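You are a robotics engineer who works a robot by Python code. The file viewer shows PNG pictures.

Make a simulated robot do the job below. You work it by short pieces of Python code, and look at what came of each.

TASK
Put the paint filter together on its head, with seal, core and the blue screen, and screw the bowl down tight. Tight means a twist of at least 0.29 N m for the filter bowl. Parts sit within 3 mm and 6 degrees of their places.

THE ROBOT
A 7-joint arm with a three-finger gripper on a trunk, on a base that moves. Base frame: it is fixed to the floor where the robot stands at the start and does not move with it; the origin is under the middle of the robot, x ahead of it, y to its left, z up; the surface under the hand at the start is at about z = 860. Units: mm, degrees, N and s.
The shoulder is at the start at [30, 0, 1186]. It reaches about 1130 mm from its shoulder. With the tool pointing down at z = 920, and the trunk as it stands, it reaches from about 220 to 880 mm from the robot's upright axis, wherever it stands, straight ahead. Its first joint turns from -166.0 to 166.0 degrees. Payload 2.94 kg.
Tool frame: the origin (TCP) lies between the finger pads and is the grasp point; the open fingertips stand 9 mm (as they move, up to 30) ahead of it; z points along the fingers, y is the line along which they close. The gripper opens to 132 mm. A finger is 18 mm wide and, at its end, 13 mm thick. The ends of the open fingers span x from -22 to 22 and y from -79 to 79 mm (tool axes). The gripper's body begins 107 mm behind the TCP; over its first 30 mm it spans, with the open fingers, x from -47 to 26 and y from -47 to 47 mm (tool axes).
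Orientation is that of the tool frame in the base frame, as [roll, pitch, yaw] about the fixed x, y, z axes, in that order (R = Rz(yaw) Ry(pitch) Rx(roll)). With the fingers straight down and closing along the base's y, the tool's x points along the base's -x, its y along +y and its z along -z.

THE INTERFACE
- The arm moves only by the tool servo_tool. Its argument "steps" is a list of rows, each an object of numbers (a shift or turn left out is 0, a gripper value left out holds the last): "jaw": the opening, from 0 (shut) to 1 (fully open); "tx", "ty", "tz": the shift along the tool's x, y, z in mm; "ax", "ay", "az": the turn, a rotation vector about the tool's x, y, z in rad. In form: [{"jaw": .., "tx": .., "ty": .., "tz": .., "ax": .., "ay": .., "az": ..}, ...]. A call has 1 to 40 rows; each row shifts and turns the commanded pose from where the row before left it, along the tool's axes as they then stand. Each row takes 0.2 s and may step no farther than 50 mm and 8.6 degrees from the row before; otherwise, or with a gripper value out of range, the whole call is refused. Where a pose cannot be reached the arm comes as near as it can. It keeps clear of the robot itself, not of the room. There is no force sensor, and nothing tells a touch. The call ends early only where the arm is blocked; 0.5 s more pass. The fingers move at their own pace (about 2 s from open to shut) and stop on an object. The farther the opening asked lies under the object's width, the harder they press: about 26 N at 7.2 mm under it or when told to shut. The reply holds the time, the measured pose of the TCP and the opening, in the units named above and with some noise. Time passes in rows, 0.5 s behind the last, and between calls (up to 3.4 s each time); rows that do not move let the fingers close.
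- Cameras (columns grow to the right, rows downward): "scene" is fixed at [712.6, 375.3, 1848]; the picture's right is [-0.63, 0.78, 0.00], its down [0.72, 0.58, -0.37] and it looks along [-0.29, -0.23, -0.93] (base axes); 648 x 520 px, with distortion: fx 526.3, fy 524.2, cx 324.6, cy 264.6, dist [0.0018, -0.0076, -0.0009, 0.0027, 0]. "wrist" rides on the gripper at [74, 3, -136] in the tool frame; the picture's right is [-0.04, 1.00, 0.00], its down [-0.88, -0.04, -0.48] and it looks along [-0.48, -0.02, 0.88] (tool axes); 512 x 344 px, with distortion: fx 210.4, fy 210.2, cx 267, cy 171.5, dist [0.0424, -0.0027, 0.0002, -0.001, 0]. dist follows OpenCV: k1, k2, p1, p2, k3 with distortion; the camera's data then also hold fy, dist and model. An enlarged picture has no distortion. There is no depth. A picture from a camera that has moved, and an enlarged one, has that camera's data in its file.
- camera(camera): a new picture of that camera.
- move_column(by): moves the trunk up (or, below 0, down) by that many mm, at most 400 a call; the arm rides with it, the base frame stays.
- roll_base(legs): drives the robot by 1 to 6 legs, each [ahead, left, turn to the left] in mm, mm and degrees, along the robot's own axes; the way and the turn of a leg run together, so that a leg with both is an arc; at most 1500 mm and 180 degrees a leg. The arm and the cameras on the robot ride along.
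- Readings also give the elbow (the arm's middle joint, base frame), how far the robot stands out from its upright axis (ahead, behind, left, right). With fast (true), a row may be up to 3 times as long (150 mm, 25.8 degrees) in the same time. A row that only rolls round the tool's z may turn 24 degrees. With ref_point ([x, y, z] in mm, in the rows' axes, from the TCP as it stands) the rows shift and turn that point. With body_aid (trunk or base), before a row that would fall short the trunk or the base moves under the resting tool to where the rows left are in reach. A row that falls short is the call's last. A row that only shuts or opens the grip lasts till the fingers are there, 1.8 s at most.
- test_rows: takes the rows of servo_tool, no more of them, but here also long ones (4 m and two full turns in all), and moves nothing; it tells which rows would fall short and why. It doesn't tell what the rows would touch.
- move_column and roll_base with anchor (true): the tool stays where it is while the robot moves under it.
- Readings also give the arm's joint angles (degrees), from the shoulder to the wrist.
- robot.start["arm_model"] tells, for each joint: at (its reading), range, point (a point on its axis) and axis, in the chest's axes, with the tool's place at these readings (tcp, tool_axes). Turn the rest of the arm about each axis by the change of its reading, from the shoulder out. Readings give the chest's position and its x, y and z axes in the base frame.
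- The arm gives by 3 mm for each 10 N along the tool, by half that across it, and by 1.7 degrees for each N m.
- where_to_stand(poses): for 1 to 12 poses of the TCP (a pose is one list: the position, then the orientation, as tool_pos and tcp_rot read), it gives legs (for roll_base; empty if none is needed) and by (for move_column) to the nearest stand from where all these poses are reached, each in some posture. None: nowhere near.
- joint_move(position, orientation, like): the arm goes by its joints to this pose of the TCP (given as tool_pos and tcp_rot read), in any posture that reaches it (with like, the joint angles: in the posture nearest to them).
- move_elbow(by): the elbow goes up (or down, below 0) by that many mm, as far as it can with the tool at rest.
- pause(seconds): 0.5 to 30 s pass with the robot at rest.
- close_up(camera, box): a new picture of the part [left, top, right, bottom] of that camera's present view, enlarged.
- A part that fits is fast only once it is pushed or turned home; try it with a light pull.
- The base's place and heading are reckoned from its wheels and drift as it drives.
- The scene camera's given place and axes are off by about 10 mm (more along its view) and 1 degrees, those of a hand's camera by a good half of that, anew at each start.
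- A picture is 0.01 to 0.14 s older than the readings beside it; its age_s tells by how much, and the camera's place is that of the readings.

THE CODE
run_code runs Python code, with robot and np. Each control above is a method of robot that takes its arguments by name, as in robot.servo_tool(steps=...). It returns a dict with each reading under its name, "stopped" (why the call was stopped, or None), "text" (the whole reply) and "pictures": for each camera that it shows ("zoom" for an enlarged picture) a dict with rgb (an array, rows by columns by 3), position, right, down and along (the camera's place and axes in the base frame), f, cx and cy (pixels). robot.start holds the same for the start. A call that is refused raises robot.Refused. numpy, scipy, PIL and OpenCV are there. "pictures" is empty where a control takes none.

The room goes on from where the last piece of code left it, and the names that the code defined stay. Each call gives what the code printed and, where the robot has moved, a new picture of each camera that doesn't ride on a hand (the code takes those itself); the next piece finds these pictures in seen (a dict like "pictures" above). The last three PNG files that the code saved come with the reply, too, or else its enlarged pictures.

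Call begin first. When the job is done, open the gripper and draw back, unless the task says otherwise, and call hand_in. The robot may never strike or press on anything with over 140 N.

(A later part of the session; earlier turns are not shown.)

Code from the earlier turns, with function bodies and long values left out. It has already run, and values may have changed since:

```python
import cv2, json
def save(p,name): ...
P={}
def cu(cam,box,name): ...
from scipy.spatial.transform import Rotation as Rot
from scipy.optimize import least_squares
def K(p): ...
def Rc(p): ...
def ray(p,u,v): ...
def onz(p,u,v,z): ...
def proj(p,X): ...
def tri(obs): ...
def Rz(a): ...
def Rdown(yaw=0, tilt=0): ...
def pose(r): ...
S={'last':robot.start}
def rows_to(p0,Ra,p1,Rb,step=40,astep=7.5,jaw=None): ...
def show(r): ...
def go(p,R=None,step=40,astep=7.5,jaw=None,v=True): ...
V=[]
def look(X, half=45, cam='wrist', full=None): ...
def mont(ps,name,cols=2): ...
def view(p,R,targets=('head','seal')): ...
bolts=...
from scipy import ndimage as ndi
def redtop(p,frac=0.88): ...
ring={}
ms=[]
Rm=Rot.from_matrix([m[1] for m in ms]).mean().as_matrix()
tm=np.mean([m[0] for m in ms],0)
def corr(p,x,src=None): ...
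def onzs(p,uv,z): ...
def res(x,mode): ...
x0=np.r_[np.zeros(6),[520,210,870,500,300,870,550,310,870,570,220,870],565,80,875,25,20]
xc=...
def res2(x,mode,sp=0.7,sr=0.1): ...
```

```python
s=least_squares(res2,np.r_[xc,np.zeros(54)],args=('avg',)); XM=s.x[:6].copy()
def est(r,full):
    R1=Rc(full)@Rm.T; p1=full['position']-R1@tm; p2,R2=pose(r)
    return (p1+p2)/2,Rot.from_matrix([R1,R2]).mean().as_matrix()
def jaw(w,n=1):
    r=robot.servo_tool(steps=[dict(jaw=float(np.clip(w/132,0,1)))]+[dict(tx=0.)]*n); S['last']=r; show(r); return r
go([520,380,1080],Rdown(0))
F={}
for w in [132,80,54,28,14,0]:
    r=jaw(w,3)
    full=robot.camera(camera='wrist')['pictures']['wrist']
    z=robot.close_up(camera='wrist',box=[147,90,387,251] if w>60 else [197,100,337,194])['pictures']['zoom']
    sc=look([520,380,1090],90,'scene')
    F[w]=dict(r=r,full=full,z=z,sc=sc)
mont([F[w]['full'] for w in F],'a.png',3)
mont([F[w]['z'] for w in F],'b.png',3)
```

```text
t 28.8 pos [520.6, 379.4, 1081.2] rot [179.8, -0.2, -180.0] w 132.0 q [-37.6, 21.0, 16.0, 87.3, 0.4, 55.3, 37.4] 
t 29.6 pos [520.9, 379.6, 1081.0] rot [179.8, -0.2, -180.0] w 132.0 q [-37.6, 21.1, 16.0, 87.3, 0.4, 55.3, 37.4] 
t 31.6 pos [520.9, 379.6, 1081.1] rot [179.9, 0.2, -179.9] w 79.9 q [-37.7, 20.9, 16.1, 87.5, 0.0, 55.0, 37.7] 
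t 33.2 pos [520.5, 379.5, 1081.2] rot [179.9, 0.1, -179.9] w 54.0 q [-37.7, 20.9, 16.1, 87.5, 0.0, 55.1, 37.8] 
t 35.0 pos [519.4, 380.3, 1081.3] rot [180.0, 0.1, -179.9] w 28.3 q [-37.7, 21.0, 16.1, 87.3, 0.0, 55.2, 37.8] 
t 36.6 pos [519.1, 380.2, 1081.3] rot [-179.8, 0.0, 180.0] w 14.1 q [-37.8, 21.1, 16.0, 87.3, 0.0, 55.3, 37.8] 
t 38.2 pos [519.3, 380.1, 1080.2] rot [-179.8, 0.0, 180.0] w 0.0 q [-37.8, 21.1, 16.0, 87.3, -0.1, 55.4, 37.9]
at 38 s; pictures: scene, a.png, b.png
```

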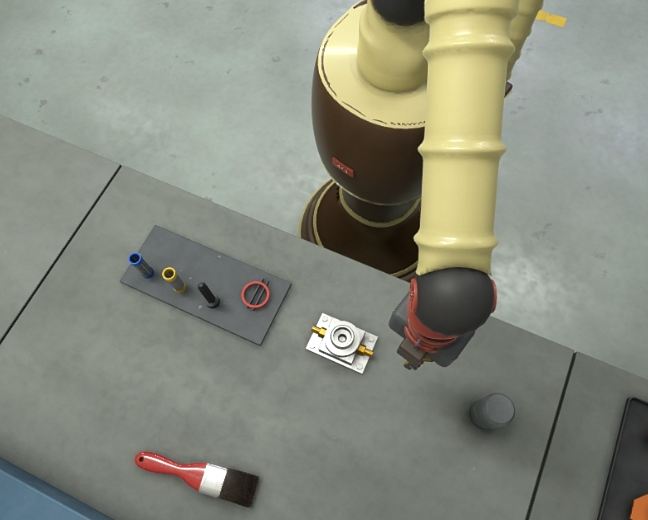

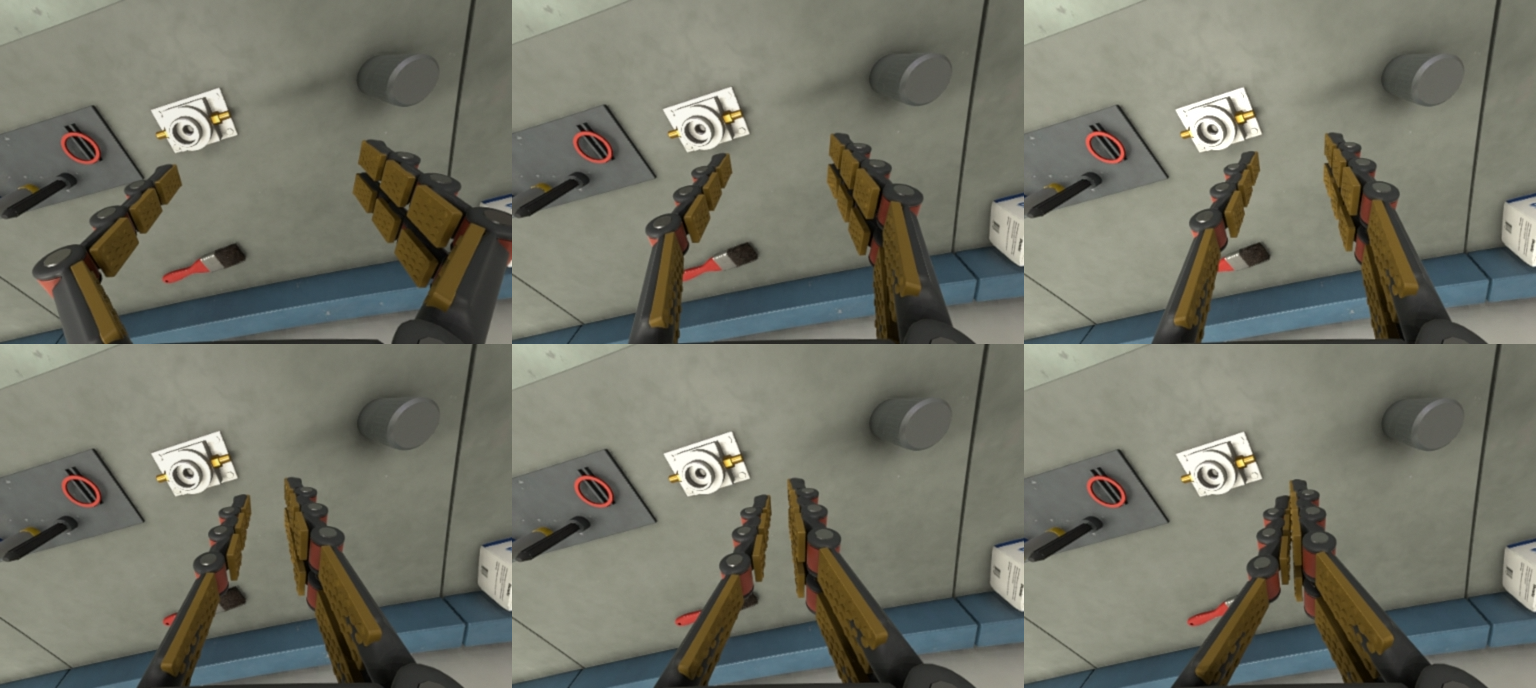

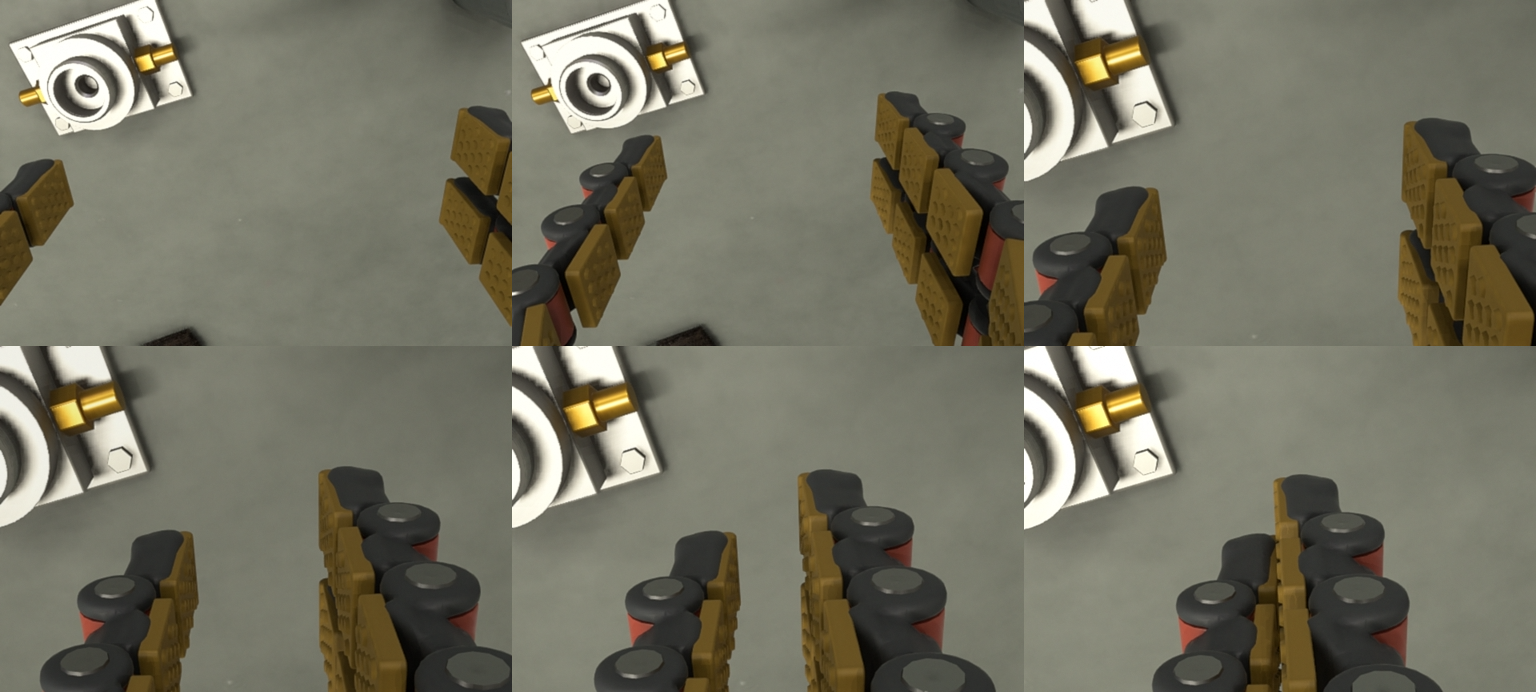

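```python
def intool(p): return corr(p,XM,(np.zeros(3),np.eye(3)))
def onplane(p,u,v,ax,val):
    o,w=ray(p,u,v); return o+w*(val-o[ax])/w[ax]
fc={132:([(62,161),(73,203)],[(459,108),(451,155),(446,180),(440,218)]),
80:([(148,136),(155,174)],[(367,94),(363,134),(361,160),(359,195)]),
54:([(134,189),(142,255)],[(380,123),(378,192),(376,231),(374,293)]),
28:([(192,187)],[(319,125)]),14:([(224,188)],[(286,128)])}
for w,(a,b) in fc.items():
    p=intool(F[w]['z']); W=F[w]['r']['grip_width']
    print(w,[onplane(p,*uv,1,-W/2).round(1) for uv in a],[onplane(p,*uv,1,W/2).round(1) for uv in b])
    print('  by x',[onplane(p,*uv,0,x).round(1) for uv,x in zip(a,[9,-9])],[onplane(p,*uv,0,x).round(1) for uv,x in zip(b,[22,4,-4,-22])])
print(p['position'])
jaw(54,2)
a=robot.close_up(camera='wrist',box=[190,135,276,192])['pictures']['zoom']
b=robot.close_up(camera='wrist',box=[270,125,356,182])['pictures']['zoom']
F['54a']=a;F['54b']=b
mont([cv2.resize(a['rgb'],None,fx=1.5,fy=1.5,interpolation=cv2.INTER_CUBIC),cv2.resize(b['rgb'],None,fx=1.5,fy=1.5,interpolation=cv2.INTER_CUBIC)],'a.png')
```

```text
132 [array([  7.2, -66. ,   9.2]), array([ -9.5, -66. ,   8.7])] [array([21.8, 66. ,  7. ]), array([ 5.3, 66. ,  6.7]), array([-4.5, 66. ,  7.1]), array([-19.8,  66. ,   6.4])]
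  by x [array([  9. , -64.2,   5.6]), array([ -9. , -65.6,   7.9])] [array([22. , 65.7,  6.4]), array([ 4. , 67.2,  9.3]), array([-4. , 65.6,  6.3]), array([-22. ,  67.4,   9.6])]
80 [array([  7.7, -40. ,  27.1]), array([ -9. , -40. ,  27.8])] [array([22.6, 40. , 21.7]), array([ 6.9, 40. , 23.1]), array([-3.8, 40. , 23.2]), array([-18.6,  40. ,  22.2])]
  by x [array([  9. , -39.1,  24. ]), array([ -9. , -40. ,  27.8])] [array([22. , 40.3, 23.4]), array([ 4. , 41.5, 29.7]), array([-4. , 40. , 23.6]), array([-22. ,  41.3,  27.8])]
54 [array([  6.9, -27. ,  31.5]), array([ -9.7, -27. ,  30.9])] [array([22.6, 27. , 24.1]), array([ 7.4, 27. , 23.6]), array([-2.5, 27. , 24.6]), array([-18.5,  27. ,  24.4])]
  by x [array([  9. , -26. ,  26.5]), array([ -9. , -26.7,  29.6])] [array([22. , 27.3, 25.9]), array([ 4. , 28.1, 31.3]), array([-4. , 27.4, 27.6]), array([-22. ,  27.9,  30.3])]
28 [array([  5.7, -14.2,  34.3])] [array([24.1, 14.2, 20.1])]
  by x [array([  9. , -13.3,  26.4])] [array([22. , 14.5, 26.2])]
14 [array([ 3.7, -7. , 37.7])] [array([31.1,  7. , -1.5])]
  by x [array([ 9. , -6.2, 25.2])] [array([22. ,  7.6, 25.1])]
[  74.74997577    4.39967673 -130.05016065]
t 40.0 pos [520.7, 379.8, 1080.3] rot [-179.8, 0.1, 180.0] w 54.0 q [-37.8, 21.0, 16.1, 87.3, -0.1, 55.2, 37.8]
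at 40 s; pictures: scene, a.png
```

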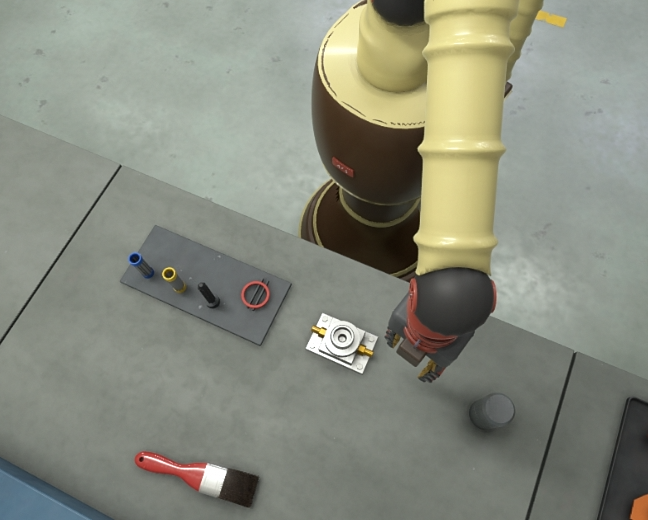

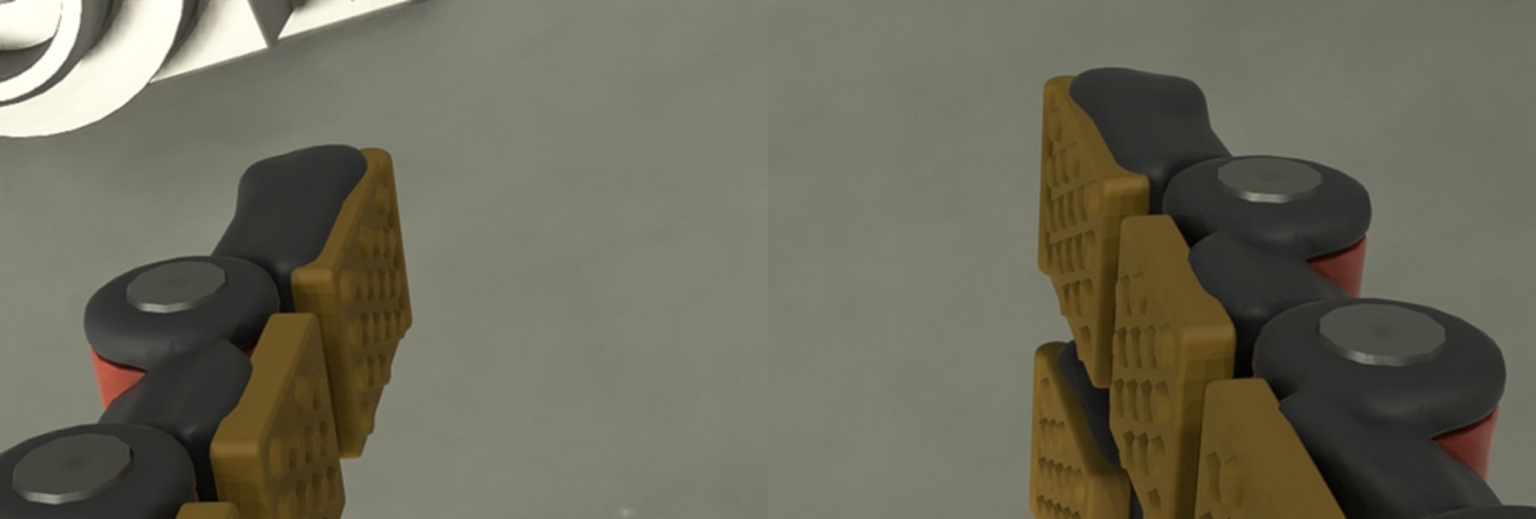

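```python
def cal(p,r,full): return corr(p,XM,est(r,full))
def vc(i,k): return cal(V[i][k],V[i]['r'],V[i]['full'])
print(tri([(vc(0,'head'),276,198),(vc(8,'head'),276,168),(vc(7,'head'),278,212),(vc(2,'head'),300,197)]))
jaw(132)
head0=np.array([536,260,912.])
def view2(p,R,tg):
    r=go(p,R); r=robot.pause(seconds=0.5)
    full=robot.camera(camera='wrist')['pictures']['wrist']
    d=dict(r=r,full=full,cmd=(S['p'].copy(),S['R'].copy()))
    for k,(X,h) in tg.items(): d[k]=look(X,h,full=full)
    V.append(d); return d
tg=dict(head=(head0-[0,0,15],62),top=(head0,38))
view2([560,260,1000],Rdown(0),tg)
view2([520,260,985],Rdown(0,-25),tg)
view2([540,260,990],Rdown(60),tg)
view2([540,260,990],Rdown(-60),tg)
mont([v['top'] for v in V[9:13]],'a.png',2)
mont([v['head'] for v in V[9:13]],'b.png',2)
```

```text
(array([535.3, 260. , 920.4]), [0.8, 1.8, 0.7, 0.8])
t 42.0 pos [521.0, 379.7, 1080.7] rot [-180.0, 0.2, 179.8] w 131.9 q [-37.8, 21.0, 16.1, 87.3, -0.1, 55.1, 37.9] 
t 44.0 pos [561.4, 255.7, 1005.2] rot [-180.0, 0.2, 179.8] w 131.9 q [-25.7, 20.7, 21.4, 92.7, -0.1, 44.8, 25.8] 
t 46.5 pos [517.2, 258.0, 986.9] rot [179.8, 24.9, 180.0] w 131.9 q [-34.4, 3.1, 37.0, 106.5, -48.9, 18.1, 79.3] 
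t 50.1 pos [539.0, 258.2, 990.5] rot [180.0, 0.0, -120.0] w 131.9 q [-26.9, 25.3, 10.9, 102.6, 0.0, 40.8, -33.3] 
t 54.2 pos [541.2, 258.3, 990.5] rot [-179.9, -0.1, 119.8] w 131.9 q [-26.7, 24.4, 12.8, 101.2, 0.2, 41.4, 86.7]
at 55 s; pictures: scene, a.png, b.png
```

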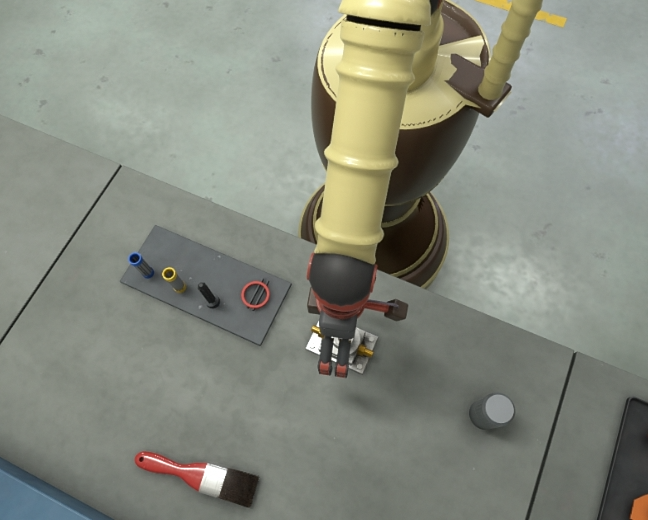

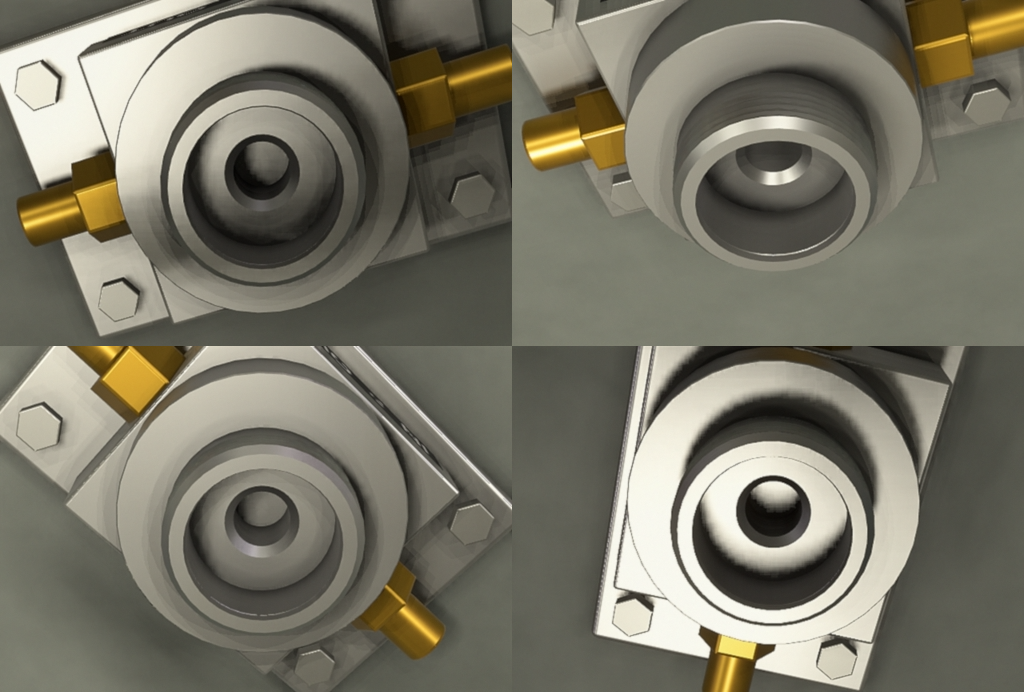

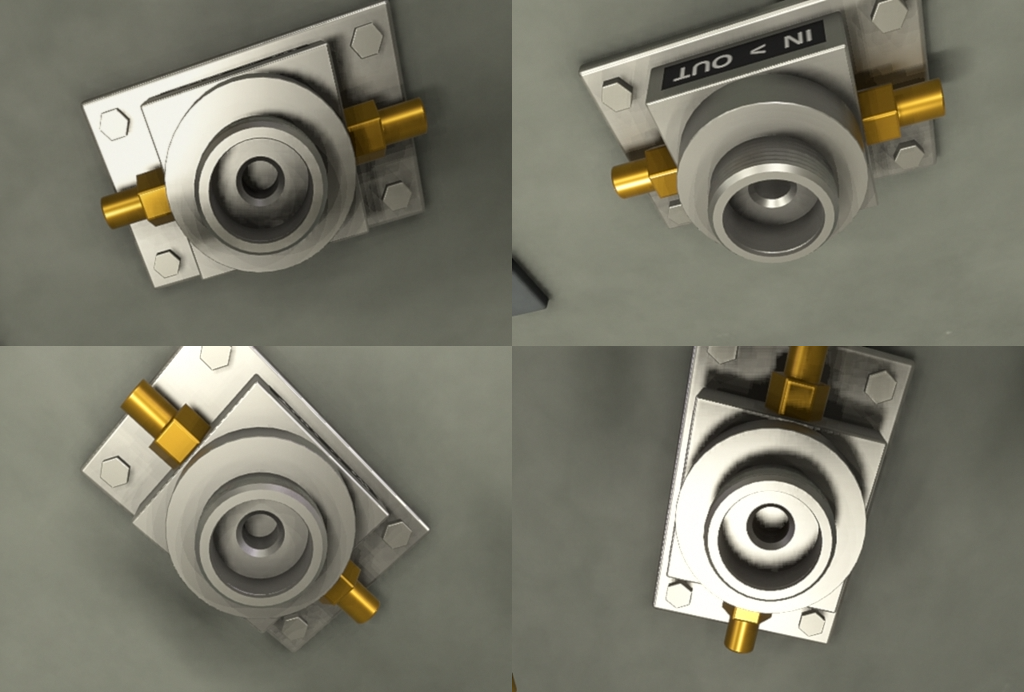

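```python
def circ(c,r,n=72,a=None,Rr=None):
    a=np.linspace(0,2*np.pi,n,endpoint=False) if a is None else a
    X=np.c_[r*np.cos(a),r*np.sin(a),0*a]
    if Rr is not None: X=X@Rr.T
    return X+np.array(c)
def pj(p,X):
    c=(np.atleast_2d(X)-p['position'])@Rc(p)
    return np.c_[p['cx']+p['f']*c[:,0]/c[:,2],p['cy']+p.get('fy',p['f'])*c[:,1]/c[:,2]]
def overlay(p,curves,sc=2,col=(0,255,0)):
    im=cv2.resize(np.asarray(p['rgb']).astype(np.uint8),None,fx=sc,fy=sc,interpolation=cv2.INTER_CUBIC)
    for X in curves:
        for u,v in proj(p,X):
            if abs(u)<5000 and abs(v)<5000: cv2.circle(im,(int(round((u+.5)*sc-.5)),int(round((v+.5)*sc-.5))),1,col,-1)
    return im
def edges(p,c,r,rng=4,n=72,thr=4,Rr=None,a=None):
    a=np.linspace(0,2*np.pi,n,endpoint=False) if a is None else a
    uv=pj(p,circ(c,r,a=a,Rr=Rr)); t=pj(p,circ(c,r,a=a+0.01,Rr=Rr))-uv; t/=np.linalg.norm(t,axis=1)[:,None]; nn=np.c_[t[:,1],-t[:,0]]
    g=ndi.gaussian_filter(np.asarray(p['rgb']).astype(float),(0.7,0.7,0)); s=np.arange(-rng,rng+.01,.25); out=[]
    H,W=g.shape[:2]
    for q,m in zip(uv,nn):
        pts=q+s[:,None]*m
        if pts.min()<1 or pts[:,0].max()>W-2 or pts[:,1].max()>H-2: continue
        val=np.stack([ndi.map_coordinates(g[...,k],[pts[:,1],pts[:,0]],order=1) for k in range(3)],1)
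        d=np.linalg.norm(np.gradient(val,axis=0),axis=1)*4/1.73; d=ndi.gaussian_filter1d(d,2); k=np.argmax(d)
        if 0<k<len(s)-1 and d[k]>thr: out.append(pts[k])
    return np.array(out).reshape(-1,2)
# rough numbers from hand-picked points
for i,pts in {9:dict(ti=[(184,187),(343,187),(263,106),(263,268)],to=[(168,187),(360,187),(263,89),(263,283)],sh=[(116,165),(409,160),(262,13),(262,312)],so=[(225,170),(300,170),(262,133),(262,208)]),
              10:dict(ti=[(184,198),(343,198),(263,142),(263,256)],to=[(169,196),(358,196),(263,130),(263,262)],sh=[(114,135),(411,130),(263,20)],so=[(223,157),(300,157),(263,186)])}.items():
    p=vc(i,'top')
    for k,uv in pts.items():
        def f(x): return np.linalg.norm(onzs(p,np.array(uv,float),x[0])[:,:2]-[535.6,260.2],axis=1)-x[1]
        s=least_squares(f,[910,20]); print(i,k,s.x.round(1),s.fun.round(1))
```

```text
9 ti [923.3  16.4] [-0.8  0.7  0.1  0. ]
9 to [923.6  19.7] [-0.9  0.9  0.1 -0.1]
9 sh [907.3  32.1] [-0.7  0.7  0.  -0. ]
9 so [905.7   8.2] [-0.7  0.8 -0.  -0.1]
10 ti [918.6  16.4] [-0.4  1.2 -0.4 -0.4]
10 to [918.1  19.2] [-0.1  1.6 -0.8 -0.8]
10 sh [902.9  32.7] [-1.   0.9  0.1]
10 so [904.    8.4] [-0.7  0.7 -0.1]
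at 55 s; pictures: none, as the robot has not moved
```

```python
bolts.update({9:dict(A=(114,123),B=(367,40),C=(397,195),D=(167,264)),10:dict(A=(104,95),B=(377,15),C=(397,155)),
 11:dict(D=(114,125),B=(397,188),C=(294,282)),12:dict(B=(368,41),A=(167,248),D=(300,277))})
# in view 12 check the labels by projection
B0=dict(zip('ABCD',np.array([[519.99,206.08,868.62],[495.72,300.55,869.47],[551.35,314.5,870.37],[575.94,220.17,868.53]])))
for i in (9,10,11,12):
    p=vc(i,'head'); new={}
    for k,uv in bolts[i].items():
        kk=min(B0,key=lambda b:np.linalg.norm(pj(p,B0[b])[0]-uv)); new[kk]=uv; print(i,k,kk,(pj(p,B0[kk])[0]-uv).round(1))
    bolts[i]=new
names=['ti','to','sh','so']
tipobs=[(132,(62,161),(8.2,-66,8.7)),(132,(73,203),(-8.2,-66,8.7)),(132,(459,108),(21.2,66,8.7)),(132,(440,218),(-21.2,66,8.7)),(132,(451,155),(4.8,66,8.7)),(132,(446,180),(-4.8,66,8.7))]
NV=13
def unpack(x):
    return x[:6],dict(zip('ABCD',x[6:18].reshape(4,3))),x[18:21],x[21:23],x[23:25],dict(ti=(x[25],x[26]),to=(x[25],x[27]),sh=(x[28],x[29]),so=(x[30],x[31])),x[32:].reshape(-1,6)
def camv(x,i,k):
    D=x[32:].reshape(-1,6); pp,RR=EST[i]
    return corr(V[i][k],x,(pp+D[i,:3],Rot.from_rotvec(D[i,3:],degrees=True).as_matrix()@RR))
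EST=[est(v['r'],v['full']) for v in V]
def res3(x,E):
    m,B,c,rr,hc,C,D=unpack(x); out=[]
    for i in range(NV):
        p=camv(x,i,'head')
        for k,uv in bolts[i].items(): out+=list((pj(p,B[k])[0]-uv)/0.8)
        if i in ring:
            p=camv(x,i,'seal')
            for cc,r_ in zip(ring[i],rr):
                X=onzs(p,cc,c[2]); out+=list((np.linalg.norm(X[:,:2]-c[:2],axis=1)-r_)/0.4)
        p=camv(x,i,'top' if 'top' in V[i] else 'head')
        for k in names:
            if (i,k) in E and len(E[i,k]):
                X=onzs(p,E[i,k],C[k][0]); out+=list((np.linalg.norm(X[:,:2]-hc,axis=1)-C[k][1])/0.3)
        out+=list(D[i,:3]/0.5)+list(D[i,3:]/0.07)
    for w,uv,X in tipobs:
        p=corr(F[w]['z'],x,(np.zeros(3),np.eye(3))); out+=list((pj(p,np.array(X))[0]-uv)/2)
    out+=list((np.array([B[k][2] for k in 'ABCD'])-np.mean([B[k][2] for k in 'ABCD']))/0.3)
    return np.array(out)
x=np.r_[XM,np.ravel([B0[k] for k in 'ABCD']),568.1,71,880.2,26.9,22.9,535.7,260.3,919.5,16.4,19.5,904,32.4,904,8.3,np.zeros(6*NV)]
E0={(9,'ti'):np.array([(184,187),(343,187),(263,106),(263,268)],float),(9,'to'):np.array([(168,187),(360,187),(263,89),(263,283)],float),(9,'sh'):np.array([(116,165),(409,160),(262,13),(262,312)],float),(9,'so'):np.array([(225,170),(300,170),(262,133),(262,208)],float),
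(10,'ti'):np.array([(184,198),(343,198),(263,142),(263,256)],float),(10,'to'):np.array([(169,196),(358,196),(263,130),(263,262)],float),(10,'sh'):np.array([(114,135),(411,130),(263,20)],float),(10,'so'):np.array([(223,157),(300,157),(263,186)],float)}
s=least_squares(res3,x,args=(E0,)); x=s.x; print(np.sum(s.fun**2),len(s.fun),x[:32].round(2))
for it in range(2):
    m,B,c,rr,hc,C,D=unpack(x);E={}
    for i in range(NV):
        p=camv(x,i,'top' if 'top' in V[i] else 'head')
        for k in names: E[i,k]=edges(p,[*hc,C[k][0]],C[k][1],rng=3.5 if 'top' in V[i] else 2.5,n=30,thr=3)
    s=least_squares(res3,x,args=(E,),loss='soft_l1'); x=s.x; print(np.sum(s.fun**2),len(s.fun),x[:32].round(2))
print(x[32:].reshape(-1,6).round(2))
m,B,c,rr,hc,C,D=unpack(x)
mont([overlay(camv(x,i,'top'),[circ([*hc,C[k][0]],C[k][1]) for k in names],sc=1.5) for i in range(9,13)],'a.png')
```

```text
9 A A [-0.3  0.3]
9 B B [-1.2 -1.1]
9 C C [-1.  -0.6]
9 D D [-0.7 -1.4]
10 A A [0.2 1.9]
10 B B [-0.8  1.7]
10 C C [-1.2  4. ]
11 D D [-1.2 -0.5]
11 B B [-0.8 -0.1]
11 C C [-0.3 -0.5]
12 B C [-2.   1.9]
12 A A [-1.7  1.7]
12 D D [-1.6  1.7]
148.52906993214523 612 [  0.41  -5.07   4.36  -0.3   -0.29   0.04 520.03 206.03 867.87 496.01 300.77 868.26 551.94 314.91 868.29 576.09 220.09 867.88 567.98  70.84 879.49  26.92
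  22.88 536.31 260.73 917.89  16.61  19.7  902.29  32.7  903.22   8.41]
490.07892258547633 1962 [  0.18  -4.66   4.55  -0.19  -0.24   0.03 519.96 206.02 867.75 495.91 300.82 868.09 551.9  314.96 867.94 576.03 220.08 867.77 568.01  70.85 879.23  26.92
  22.87 536.1  260.47 918.94  16.85  19.91 902.52  32.7  903.12   8.39]
351.730645177659 2019 [  0.14  -4.6    4.53  -0.18  -0.23   0.02 519.96 206.   867.66 495.87 300.83 867.98 551.88 315.01 867.83 576.05 220.08 867.67 568.05  70.81 879.16  26.92
  22.88 536.1  260.47 918.87  16.86  19.92 902.42  32.71 902.99   8.4 ]
[[-0.42 -0.09  0.5  -0.02  0.01 -0.  ]
 [-0.07  0.26 -0.2  -0.    0.    0.03]
 [ 0.03  0.14  0.21  0.01 -0.04 -0.02]
 [ 0.49  0.42  0.12  0.01 -0.01 -0.03]
 [-0.28 -0.2  -0.72 -0.06 -0.01  0.01]
 [ 0.44  0.31 -0.31  0.01 -0.04 -0.04]
 [-0.45 -0.32 -0.11  0.01  0.01  0.03]
 [-0.3   0.35 -0.28 -0.03  0.02  0.06]
 [ 0.54 -0.1  -0.1   0.   -0.04 -0.01]
 [-0.16  0.01 -0.44 -0.    0.01  0.  ]
 [ 0.11 -0.06  0.33  0.02  0.   -0.  ]
 [ 0.2  -0.51  0.28 -0.01  0.01  0.01]
 [ 0.01 -0.19  1.34 -0.02  0.01 -0.  ]]
at 55 s; pictures: a.png
```

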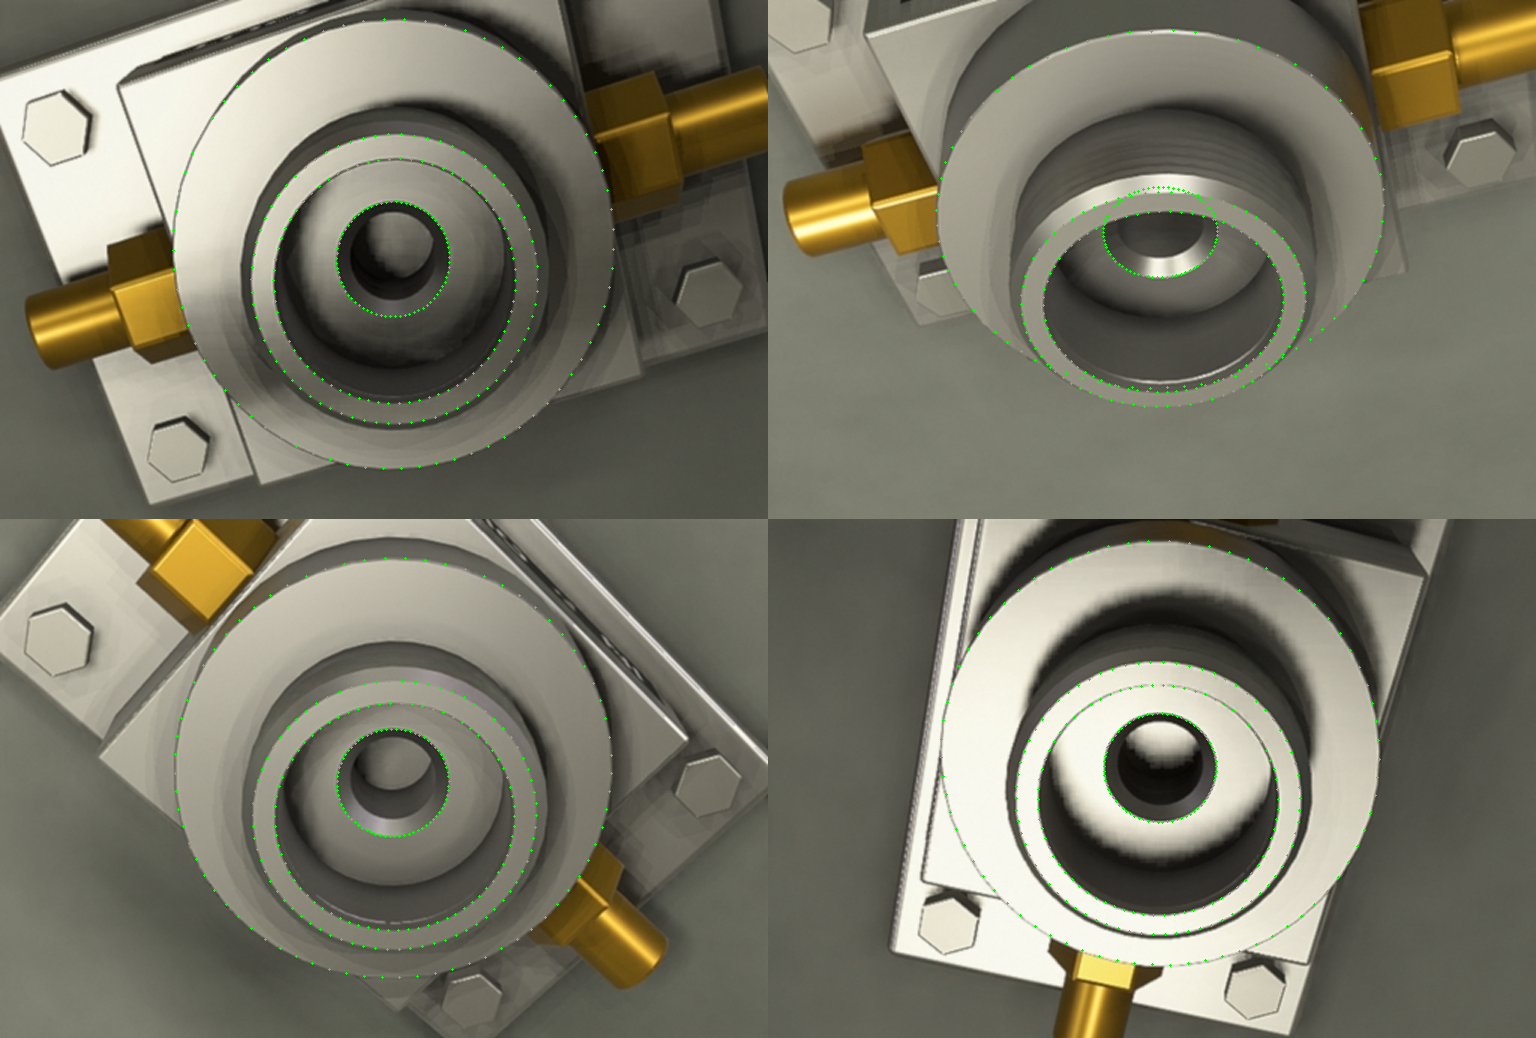

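```python
XM=x[:6].copy(); HC=hc.copy(); HCIR=dict(C); BOLT=dict(B); xfit=x.copy()
sc_=P['b.png']
print(onz(sc_,168,224,864),onz(sc_,359,310,864),onz(sc_,551,390,875))
core0=np.array([610,8,915.]); blue0=np.array([655,-125,905.])
go([541,258,1060],Rdown(-30))
tg=dict(core=(core0,65),blue=(blue0,60),seal=(np.array([568,71,879.]),40))
n0=len(V)
view2([560,20,1040],Rdown(0,-20),tg)
view2([620,-50,1050],Rdown(15,0),tg)
view2([600,-90,1040],Rdown(15,-25),tg)
mont(sum([[v['full'],v['core'],v['blue']] for v in V[n0:]],[]),'a.png',3)
```

```text
[ 646.35355617 -133.84107881  864.        ] [627.79139453 -62.16893596 864.        ] [609.07791329  10.93353622 875.        ]
t 55.9 pos [541.5, 257.2, 1060.6] rot [179.8, 0.0, 150.1] w 131.9 q [-26.6, 20.0, 10.1, 100.5, 0.1, 48.9, 56.4] 
t 57.7 pos [559.6, 20.3, 1040.9] rot [-180.0, 20.3, -179.8] w 131.9 q [-2.3, 6.1, 17.8, 119.5, -2.3, 16.1, 4.1] 
t 59.6 pos [617.6, -51.4, 1051.1] rot [179.7, 0.0, -165.1] w 131.9 q [5.3, 22.8, 10.4, 97.6, 0.5, 49.0, -20.7] 
t 61.3 pos [600.5, -92.0, 1041.4] rot [179.7, 24.9, -165.0] w 131.9 q [15.0, 8.7, 21.8, 111.0, 37.9, 20.4, -63.7]
at 62 s; pictures: scene, a.png
```

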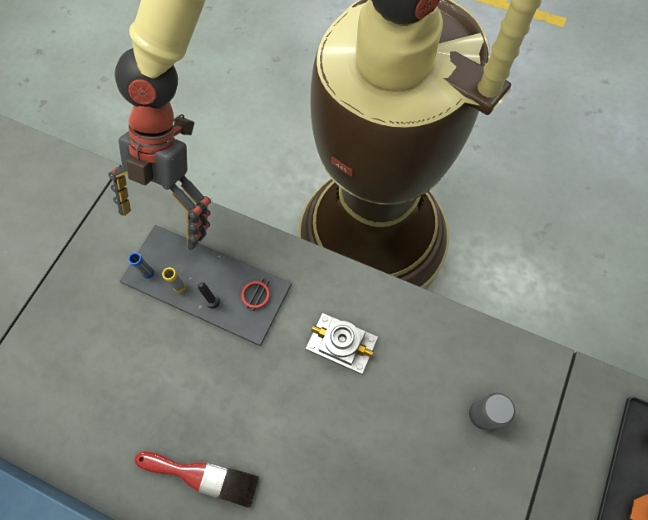

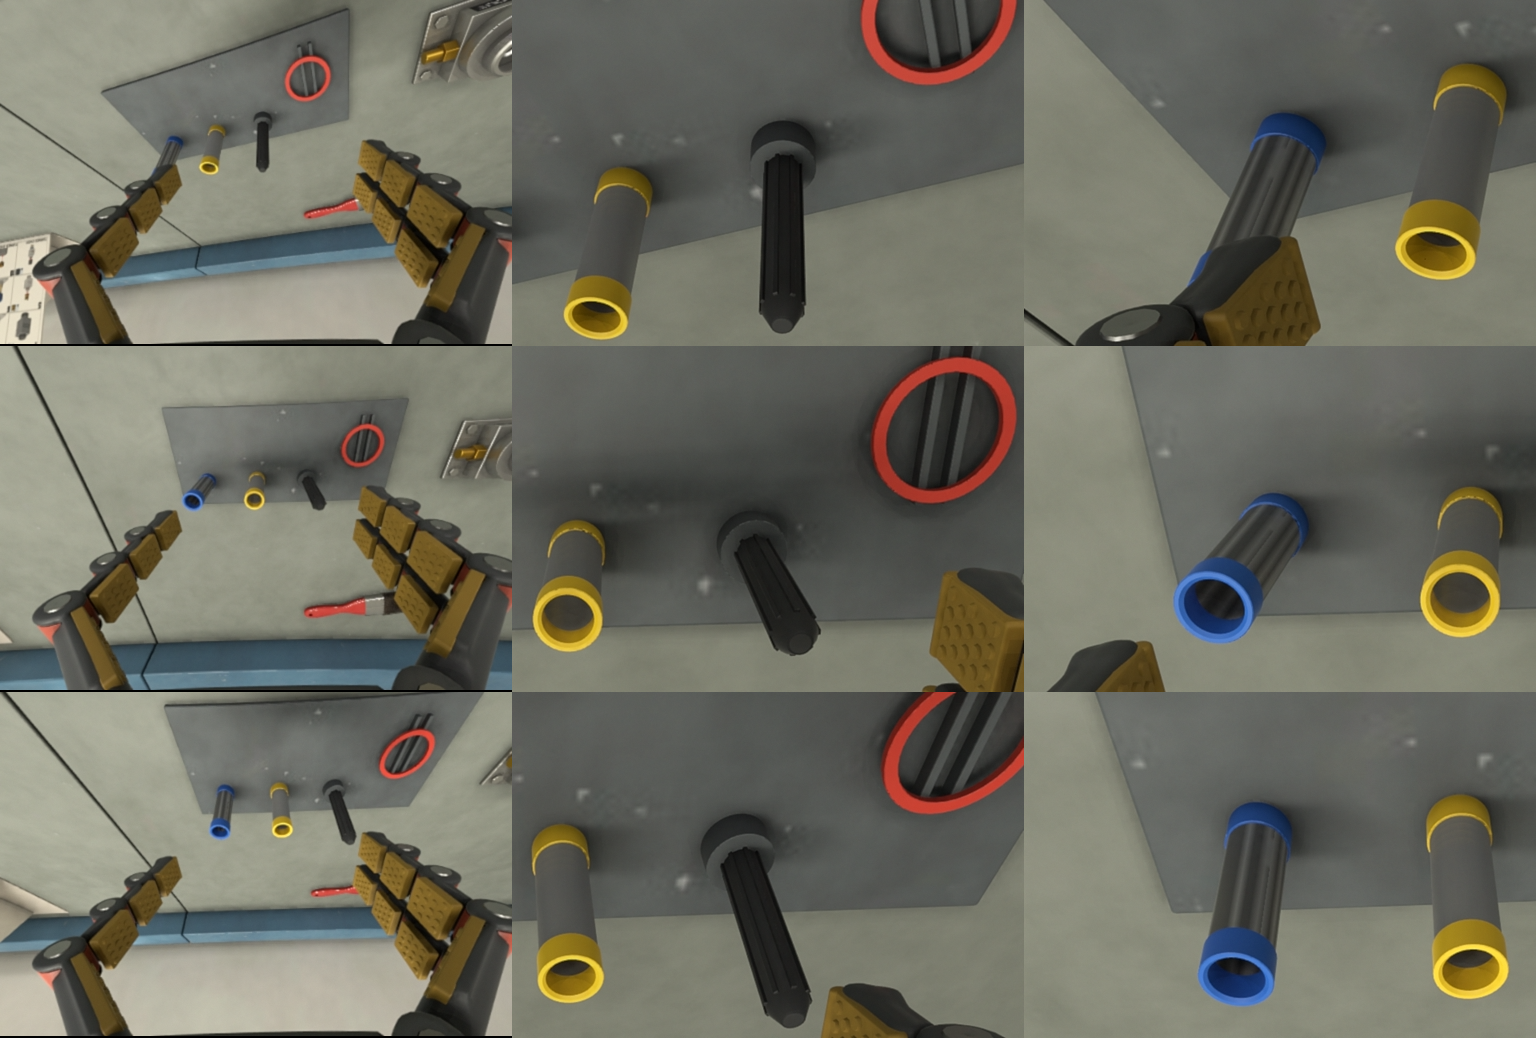

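```python
print('core top',tri([(vc(13,'core'),270,325),(vc(14,'core'),288,297),(vc(15,'core'),281,328)]))
print('holder top',tri([(vc(13,'core'),271,163),(vc(14,'core'),240,204),(vc(15,'core'),226,166)]))
print('blue top',tri([(vc(14,'blue'),190,260),(vc(15,'blue'),212,285)]))
print('yellow top',tri([(vc(13,'blue'),411,253),(vc(14,'blue'),436,255),(vc(15,'blue'),446,280),(vc(13,'core'),84,318)]))
go([560,-20,1060],Rdown(-50,-20))
f=robot.camera(camera='wrist')['pictures']['wrist']; save(f,'a.png')
z=robot.close_up(camera='wrist',box=[140,110,380,271])['pictures']['zoom']; save(z,'b.png')
```

```text
core top (array([631.6,  11.8, 969.3]), [0.2, 0.2, 0.4])
holder top (array([631.7,  11.9, 877.3]), [0.2, 0.2, 0.3])
blue top (array([ 667.9, -133.6,  945.8]), [0.0, 0.0])
yellow top (array([650.1, -60.9, 946. ]), [0.1, 0.2, 0.4, 0.2])
t 64.0 pos [559.5, -22.6, 1061.3] rot [180.0, 20.1, 130.1] w 131.9 q [-5.9, 8.2, 16.4, 114.1, -31.2, 33.3, 80.9]
at 64 s; pictures: scene, a.png, b.png
```

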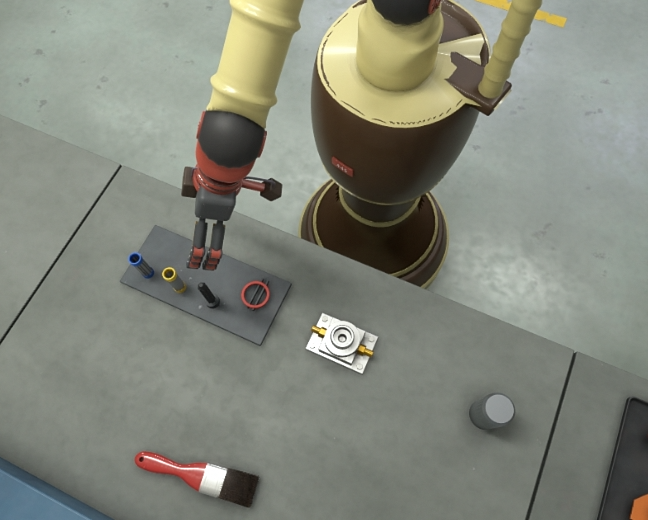

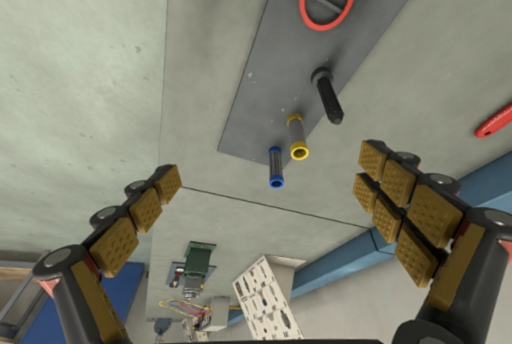

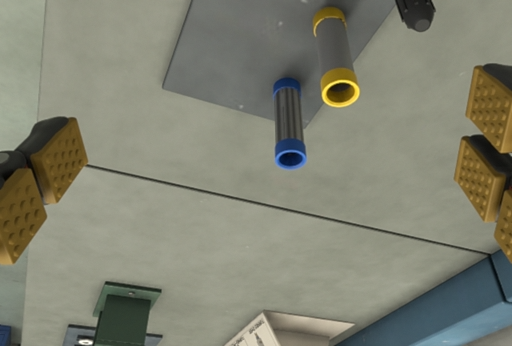

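```python
go([560,-20,1060],Rdown(-55,-35))
f=robot.camera(camera='wrist')['pictures']['wrist']
z=robot.close_up(camera='wrist',box=[170,180,370,314])['pictures']['zoom']
mont([f['rgb'][::-1,::-1],z['rgb'][::-1,::-1]],'a.png')
```

```text
t 65.2 pos [559.3, -21.5, 1060.5] rot [179.8, 35.1, 124.9] w 131.9 q [-13.3, 5.0, 24.7, 113.2, -59.2, 38.4, 116.7]
at 65 s; pictures: scene, a.png
```

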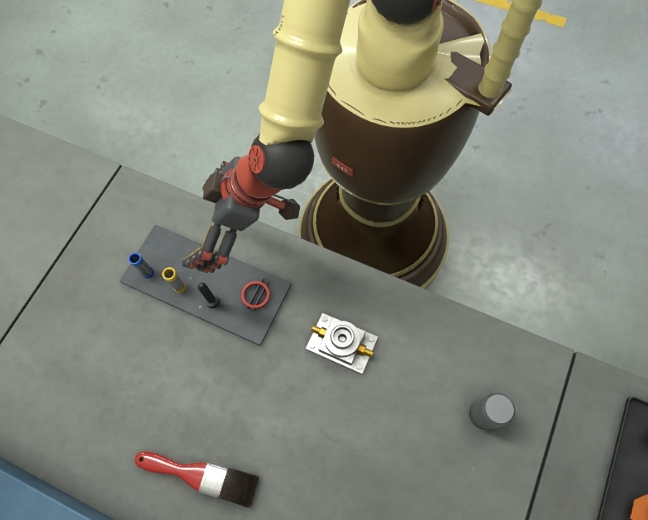

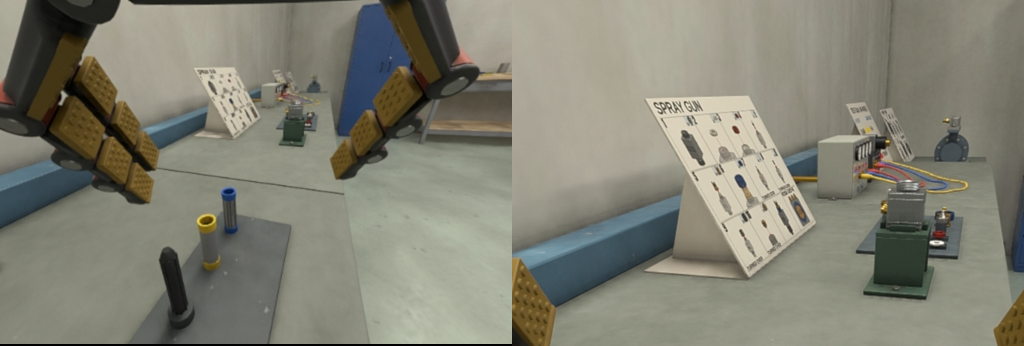

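```python
for w,(a,b) in fc.items():
    p=intool(F[w]['z']); W=F[w]['r']['grip_width']
    print(w,[onplane(p,*uv,0,x_).round(1) for uv,x_ in zip(a,[8.2,-8.2])],[onplane(p,*uv,0,x_).round(1) for uv,x_ in zip(b,[21.2,4.8,-4.8,-21.2])])
def snap(wait=0.5):
    r=robot.pause(seconds=wait); full=robot.camera(camera='wrist')['pictures']['wrist']
    S['last']=r; pp,RR=est(r,full); return dict(r=r,full=full,p=pp,R=RR,cam=corr(full,XM,(pp,RR)))
def zoom(sn,X,half):
    return corr(look(X,half,full=sn['cam']),XM,(sn['p'],sn['R']))
def rerr(Ra,Rb): return Rot.from_matrix(Rb@Ra.T).as_rotvec(degrees=True)
def settle(p,R,n=3,tol=0.7,rtol=0.25,gain=0.8):
    p=np.array(p,float)
    for i in range(n+1):
        sn=snap(); e=p-sn['p']; er=rerr(sn['R'],R)
        print('  at',sn['p'].round(1),'err',e.round(1),er.round(2))
        if (np.abs(e).max()<tol and np.abs(er).max()<rtol) or i==n: break
        go(S['p']+gain*e,Rot.from_rotvec(gain*er,degrees=True).as_matrix()@S['R'],v=False)
    return sn
go([540,40,1060],Rdown(14))
jaw(76)
go([568,71,960],Rdown(14),step=25)
sn=settle([568,71,960],Rdown(14))
z=zoom(sn,[568,71,879],45)
mont([sn['full'],overlay(z,[circ([568.05,70.8,879.2],26.9),circ([568.05,70.8,879.2],22.9)],sc=1)],'a.png')
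```

```text
132 [array([  8.2, -65.6,   8.3]), array([ -8.2, -65.5,   7.5])] [array([21.2, 66.2,  9.1]), array([ 4.8, 66. ,  8.3]), array([-4.8, 65.8,  8.3]), array([-21.2,  66.4,   9.1])]
80 [array([  8.2, -40.1,  26.9]), array([ -8.2, -40. ,  27.2])] [array([21.2, 40.5, 26.4]), array([ 4.8, 40.6, 28.6]), array([-4.8, 40. , 25.9]), array([-21.2,  40.5,  27.2])]
54 [array([  8.2, -26.9,  29.4]), array([ -8.2, -26.9,  29. ])] [array([21.2, 27.2, 29.1]), array([ 4.8, 27.4, 30.2]), array([-4.8, 27.2, 29.9]), array([-21.2,  27.2,  29.7])]
28 [array([  8.2, -14. ,  29.2])] [array([21.2, 14.3, 29.4])]
14 [array([ 8.2, -6.8, 27.9])] [array([21.2,  7.2, 28.3])]
t 67.9 pos [539.9, 38.9, 1060.8] rot [180.0, 0.0, -165.9] w 131.9 q [-4.3, 15.2, 8.2, 111.9, 0.1, 44.4, -10.0] 
t 69.4 pos [540.2, 38.9, 1060.6] rot [-179.9, -0.1, -165.9] w 76.2 q [-4.3, 15.3, 8.2, 111.7, -0.1, 44.6, -9.7] 
t 70.9 pos [564.5, 69.5, 961.5] rot [-179.8, -0.2, -165.9] w 76.2 q [-7.5, 24.6, 12.6, 107.4, -0.2, 35.2, -6.4] 
  at [565.7  70.5 961.6] err [ 2.3  0.5 -1.6] [ 0.06 -0.09 -0.05]
  at [568.2  70.2 959. ] err [-0.2  0.8  1. ] [ 0.12 -0.06 -0.1 ]
  at [567.7  71.4 960.8] err [ 0.3 -0.4 -0.8] [-0.12  0.31 -0.06]
  at [567.7  71.4 960.8] err [ 0.3 -0.4 -0.8] [-0.12  0.31 -0.06]
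at 74 s; pictures: scene, a.png
```

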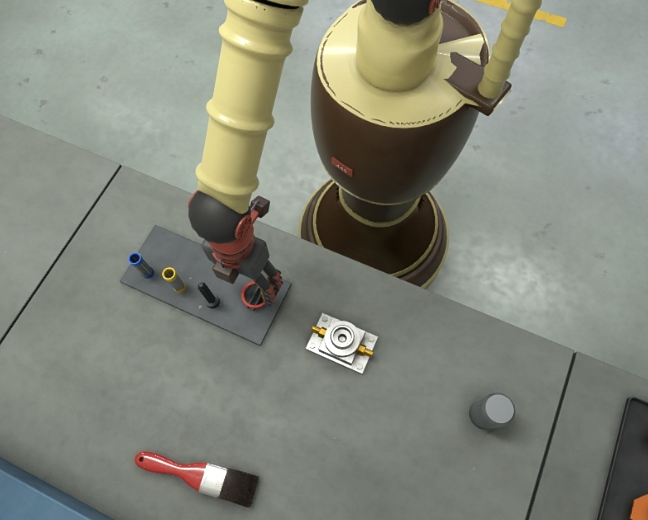

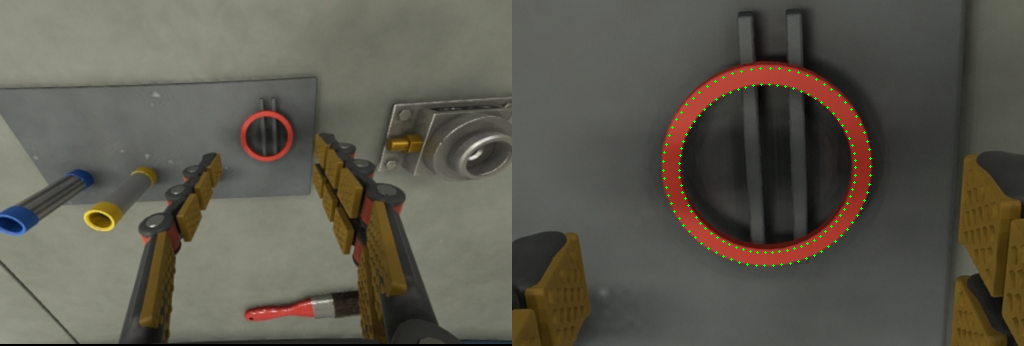

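```python
go([S['p'][0],S['p'][1],S['p'][2]-40],S['R'],step=15)
sn=settle([568,70.8,920],Rdown(14),n=1)
go(S['p']-[0,0,17],S['R'],step=8)
sn=settle([568,70.8,903],Rdown(14),n=2)
z=zoom(sn,[568,71,879],45)
save({'rgb':overlay(z,[circ([568.05,70.8,879.2],26.9),circ([568.05,70.8,879.2],22.9),circ([568.05,70.8,875.2],26.9,a=np.linspace(2.4,4.4,14)),circ([568.05,70.8,875.2],22.9,a=np.linspace(-.8,1.2,14))],sc=2.5)},'a.png')
```

```text
t 75.3 pos [570.8, 70.0, 919.6] rot [-180.0, 0.2, -166.0] w 76.2 q [-7.4, 28.2, 14.7, 106.0, 0.2, 30.7, -6.9] 
  at [569.7  70.7 919.1] err [-1.7  0.1  0.9] [-0.07  0.23 -0.02]
  at [567.2  71.  921.2] err [ 0.8 -0.2 -1.2] [ 0.29 -0.21 -0.07]
t 77.9 pos [569.3, 70.0, 903.1] rot [-179.8, -0.5, -165.8] w 76.2 q [-7.5, 29.7, 15.4, 105.3, -0.4, 29.7, -6.2] 
  at [568.6  70.1 903.5] err [-0.6  0.7 -0.5] [ 0.28 -0.19 -0.06]
  at [567.5  71.  902.4] err [ 0.5 -0.2  0.6] [ 0.06  0.06 -0.06]
at 79 s; pictures: scene, a.png
```

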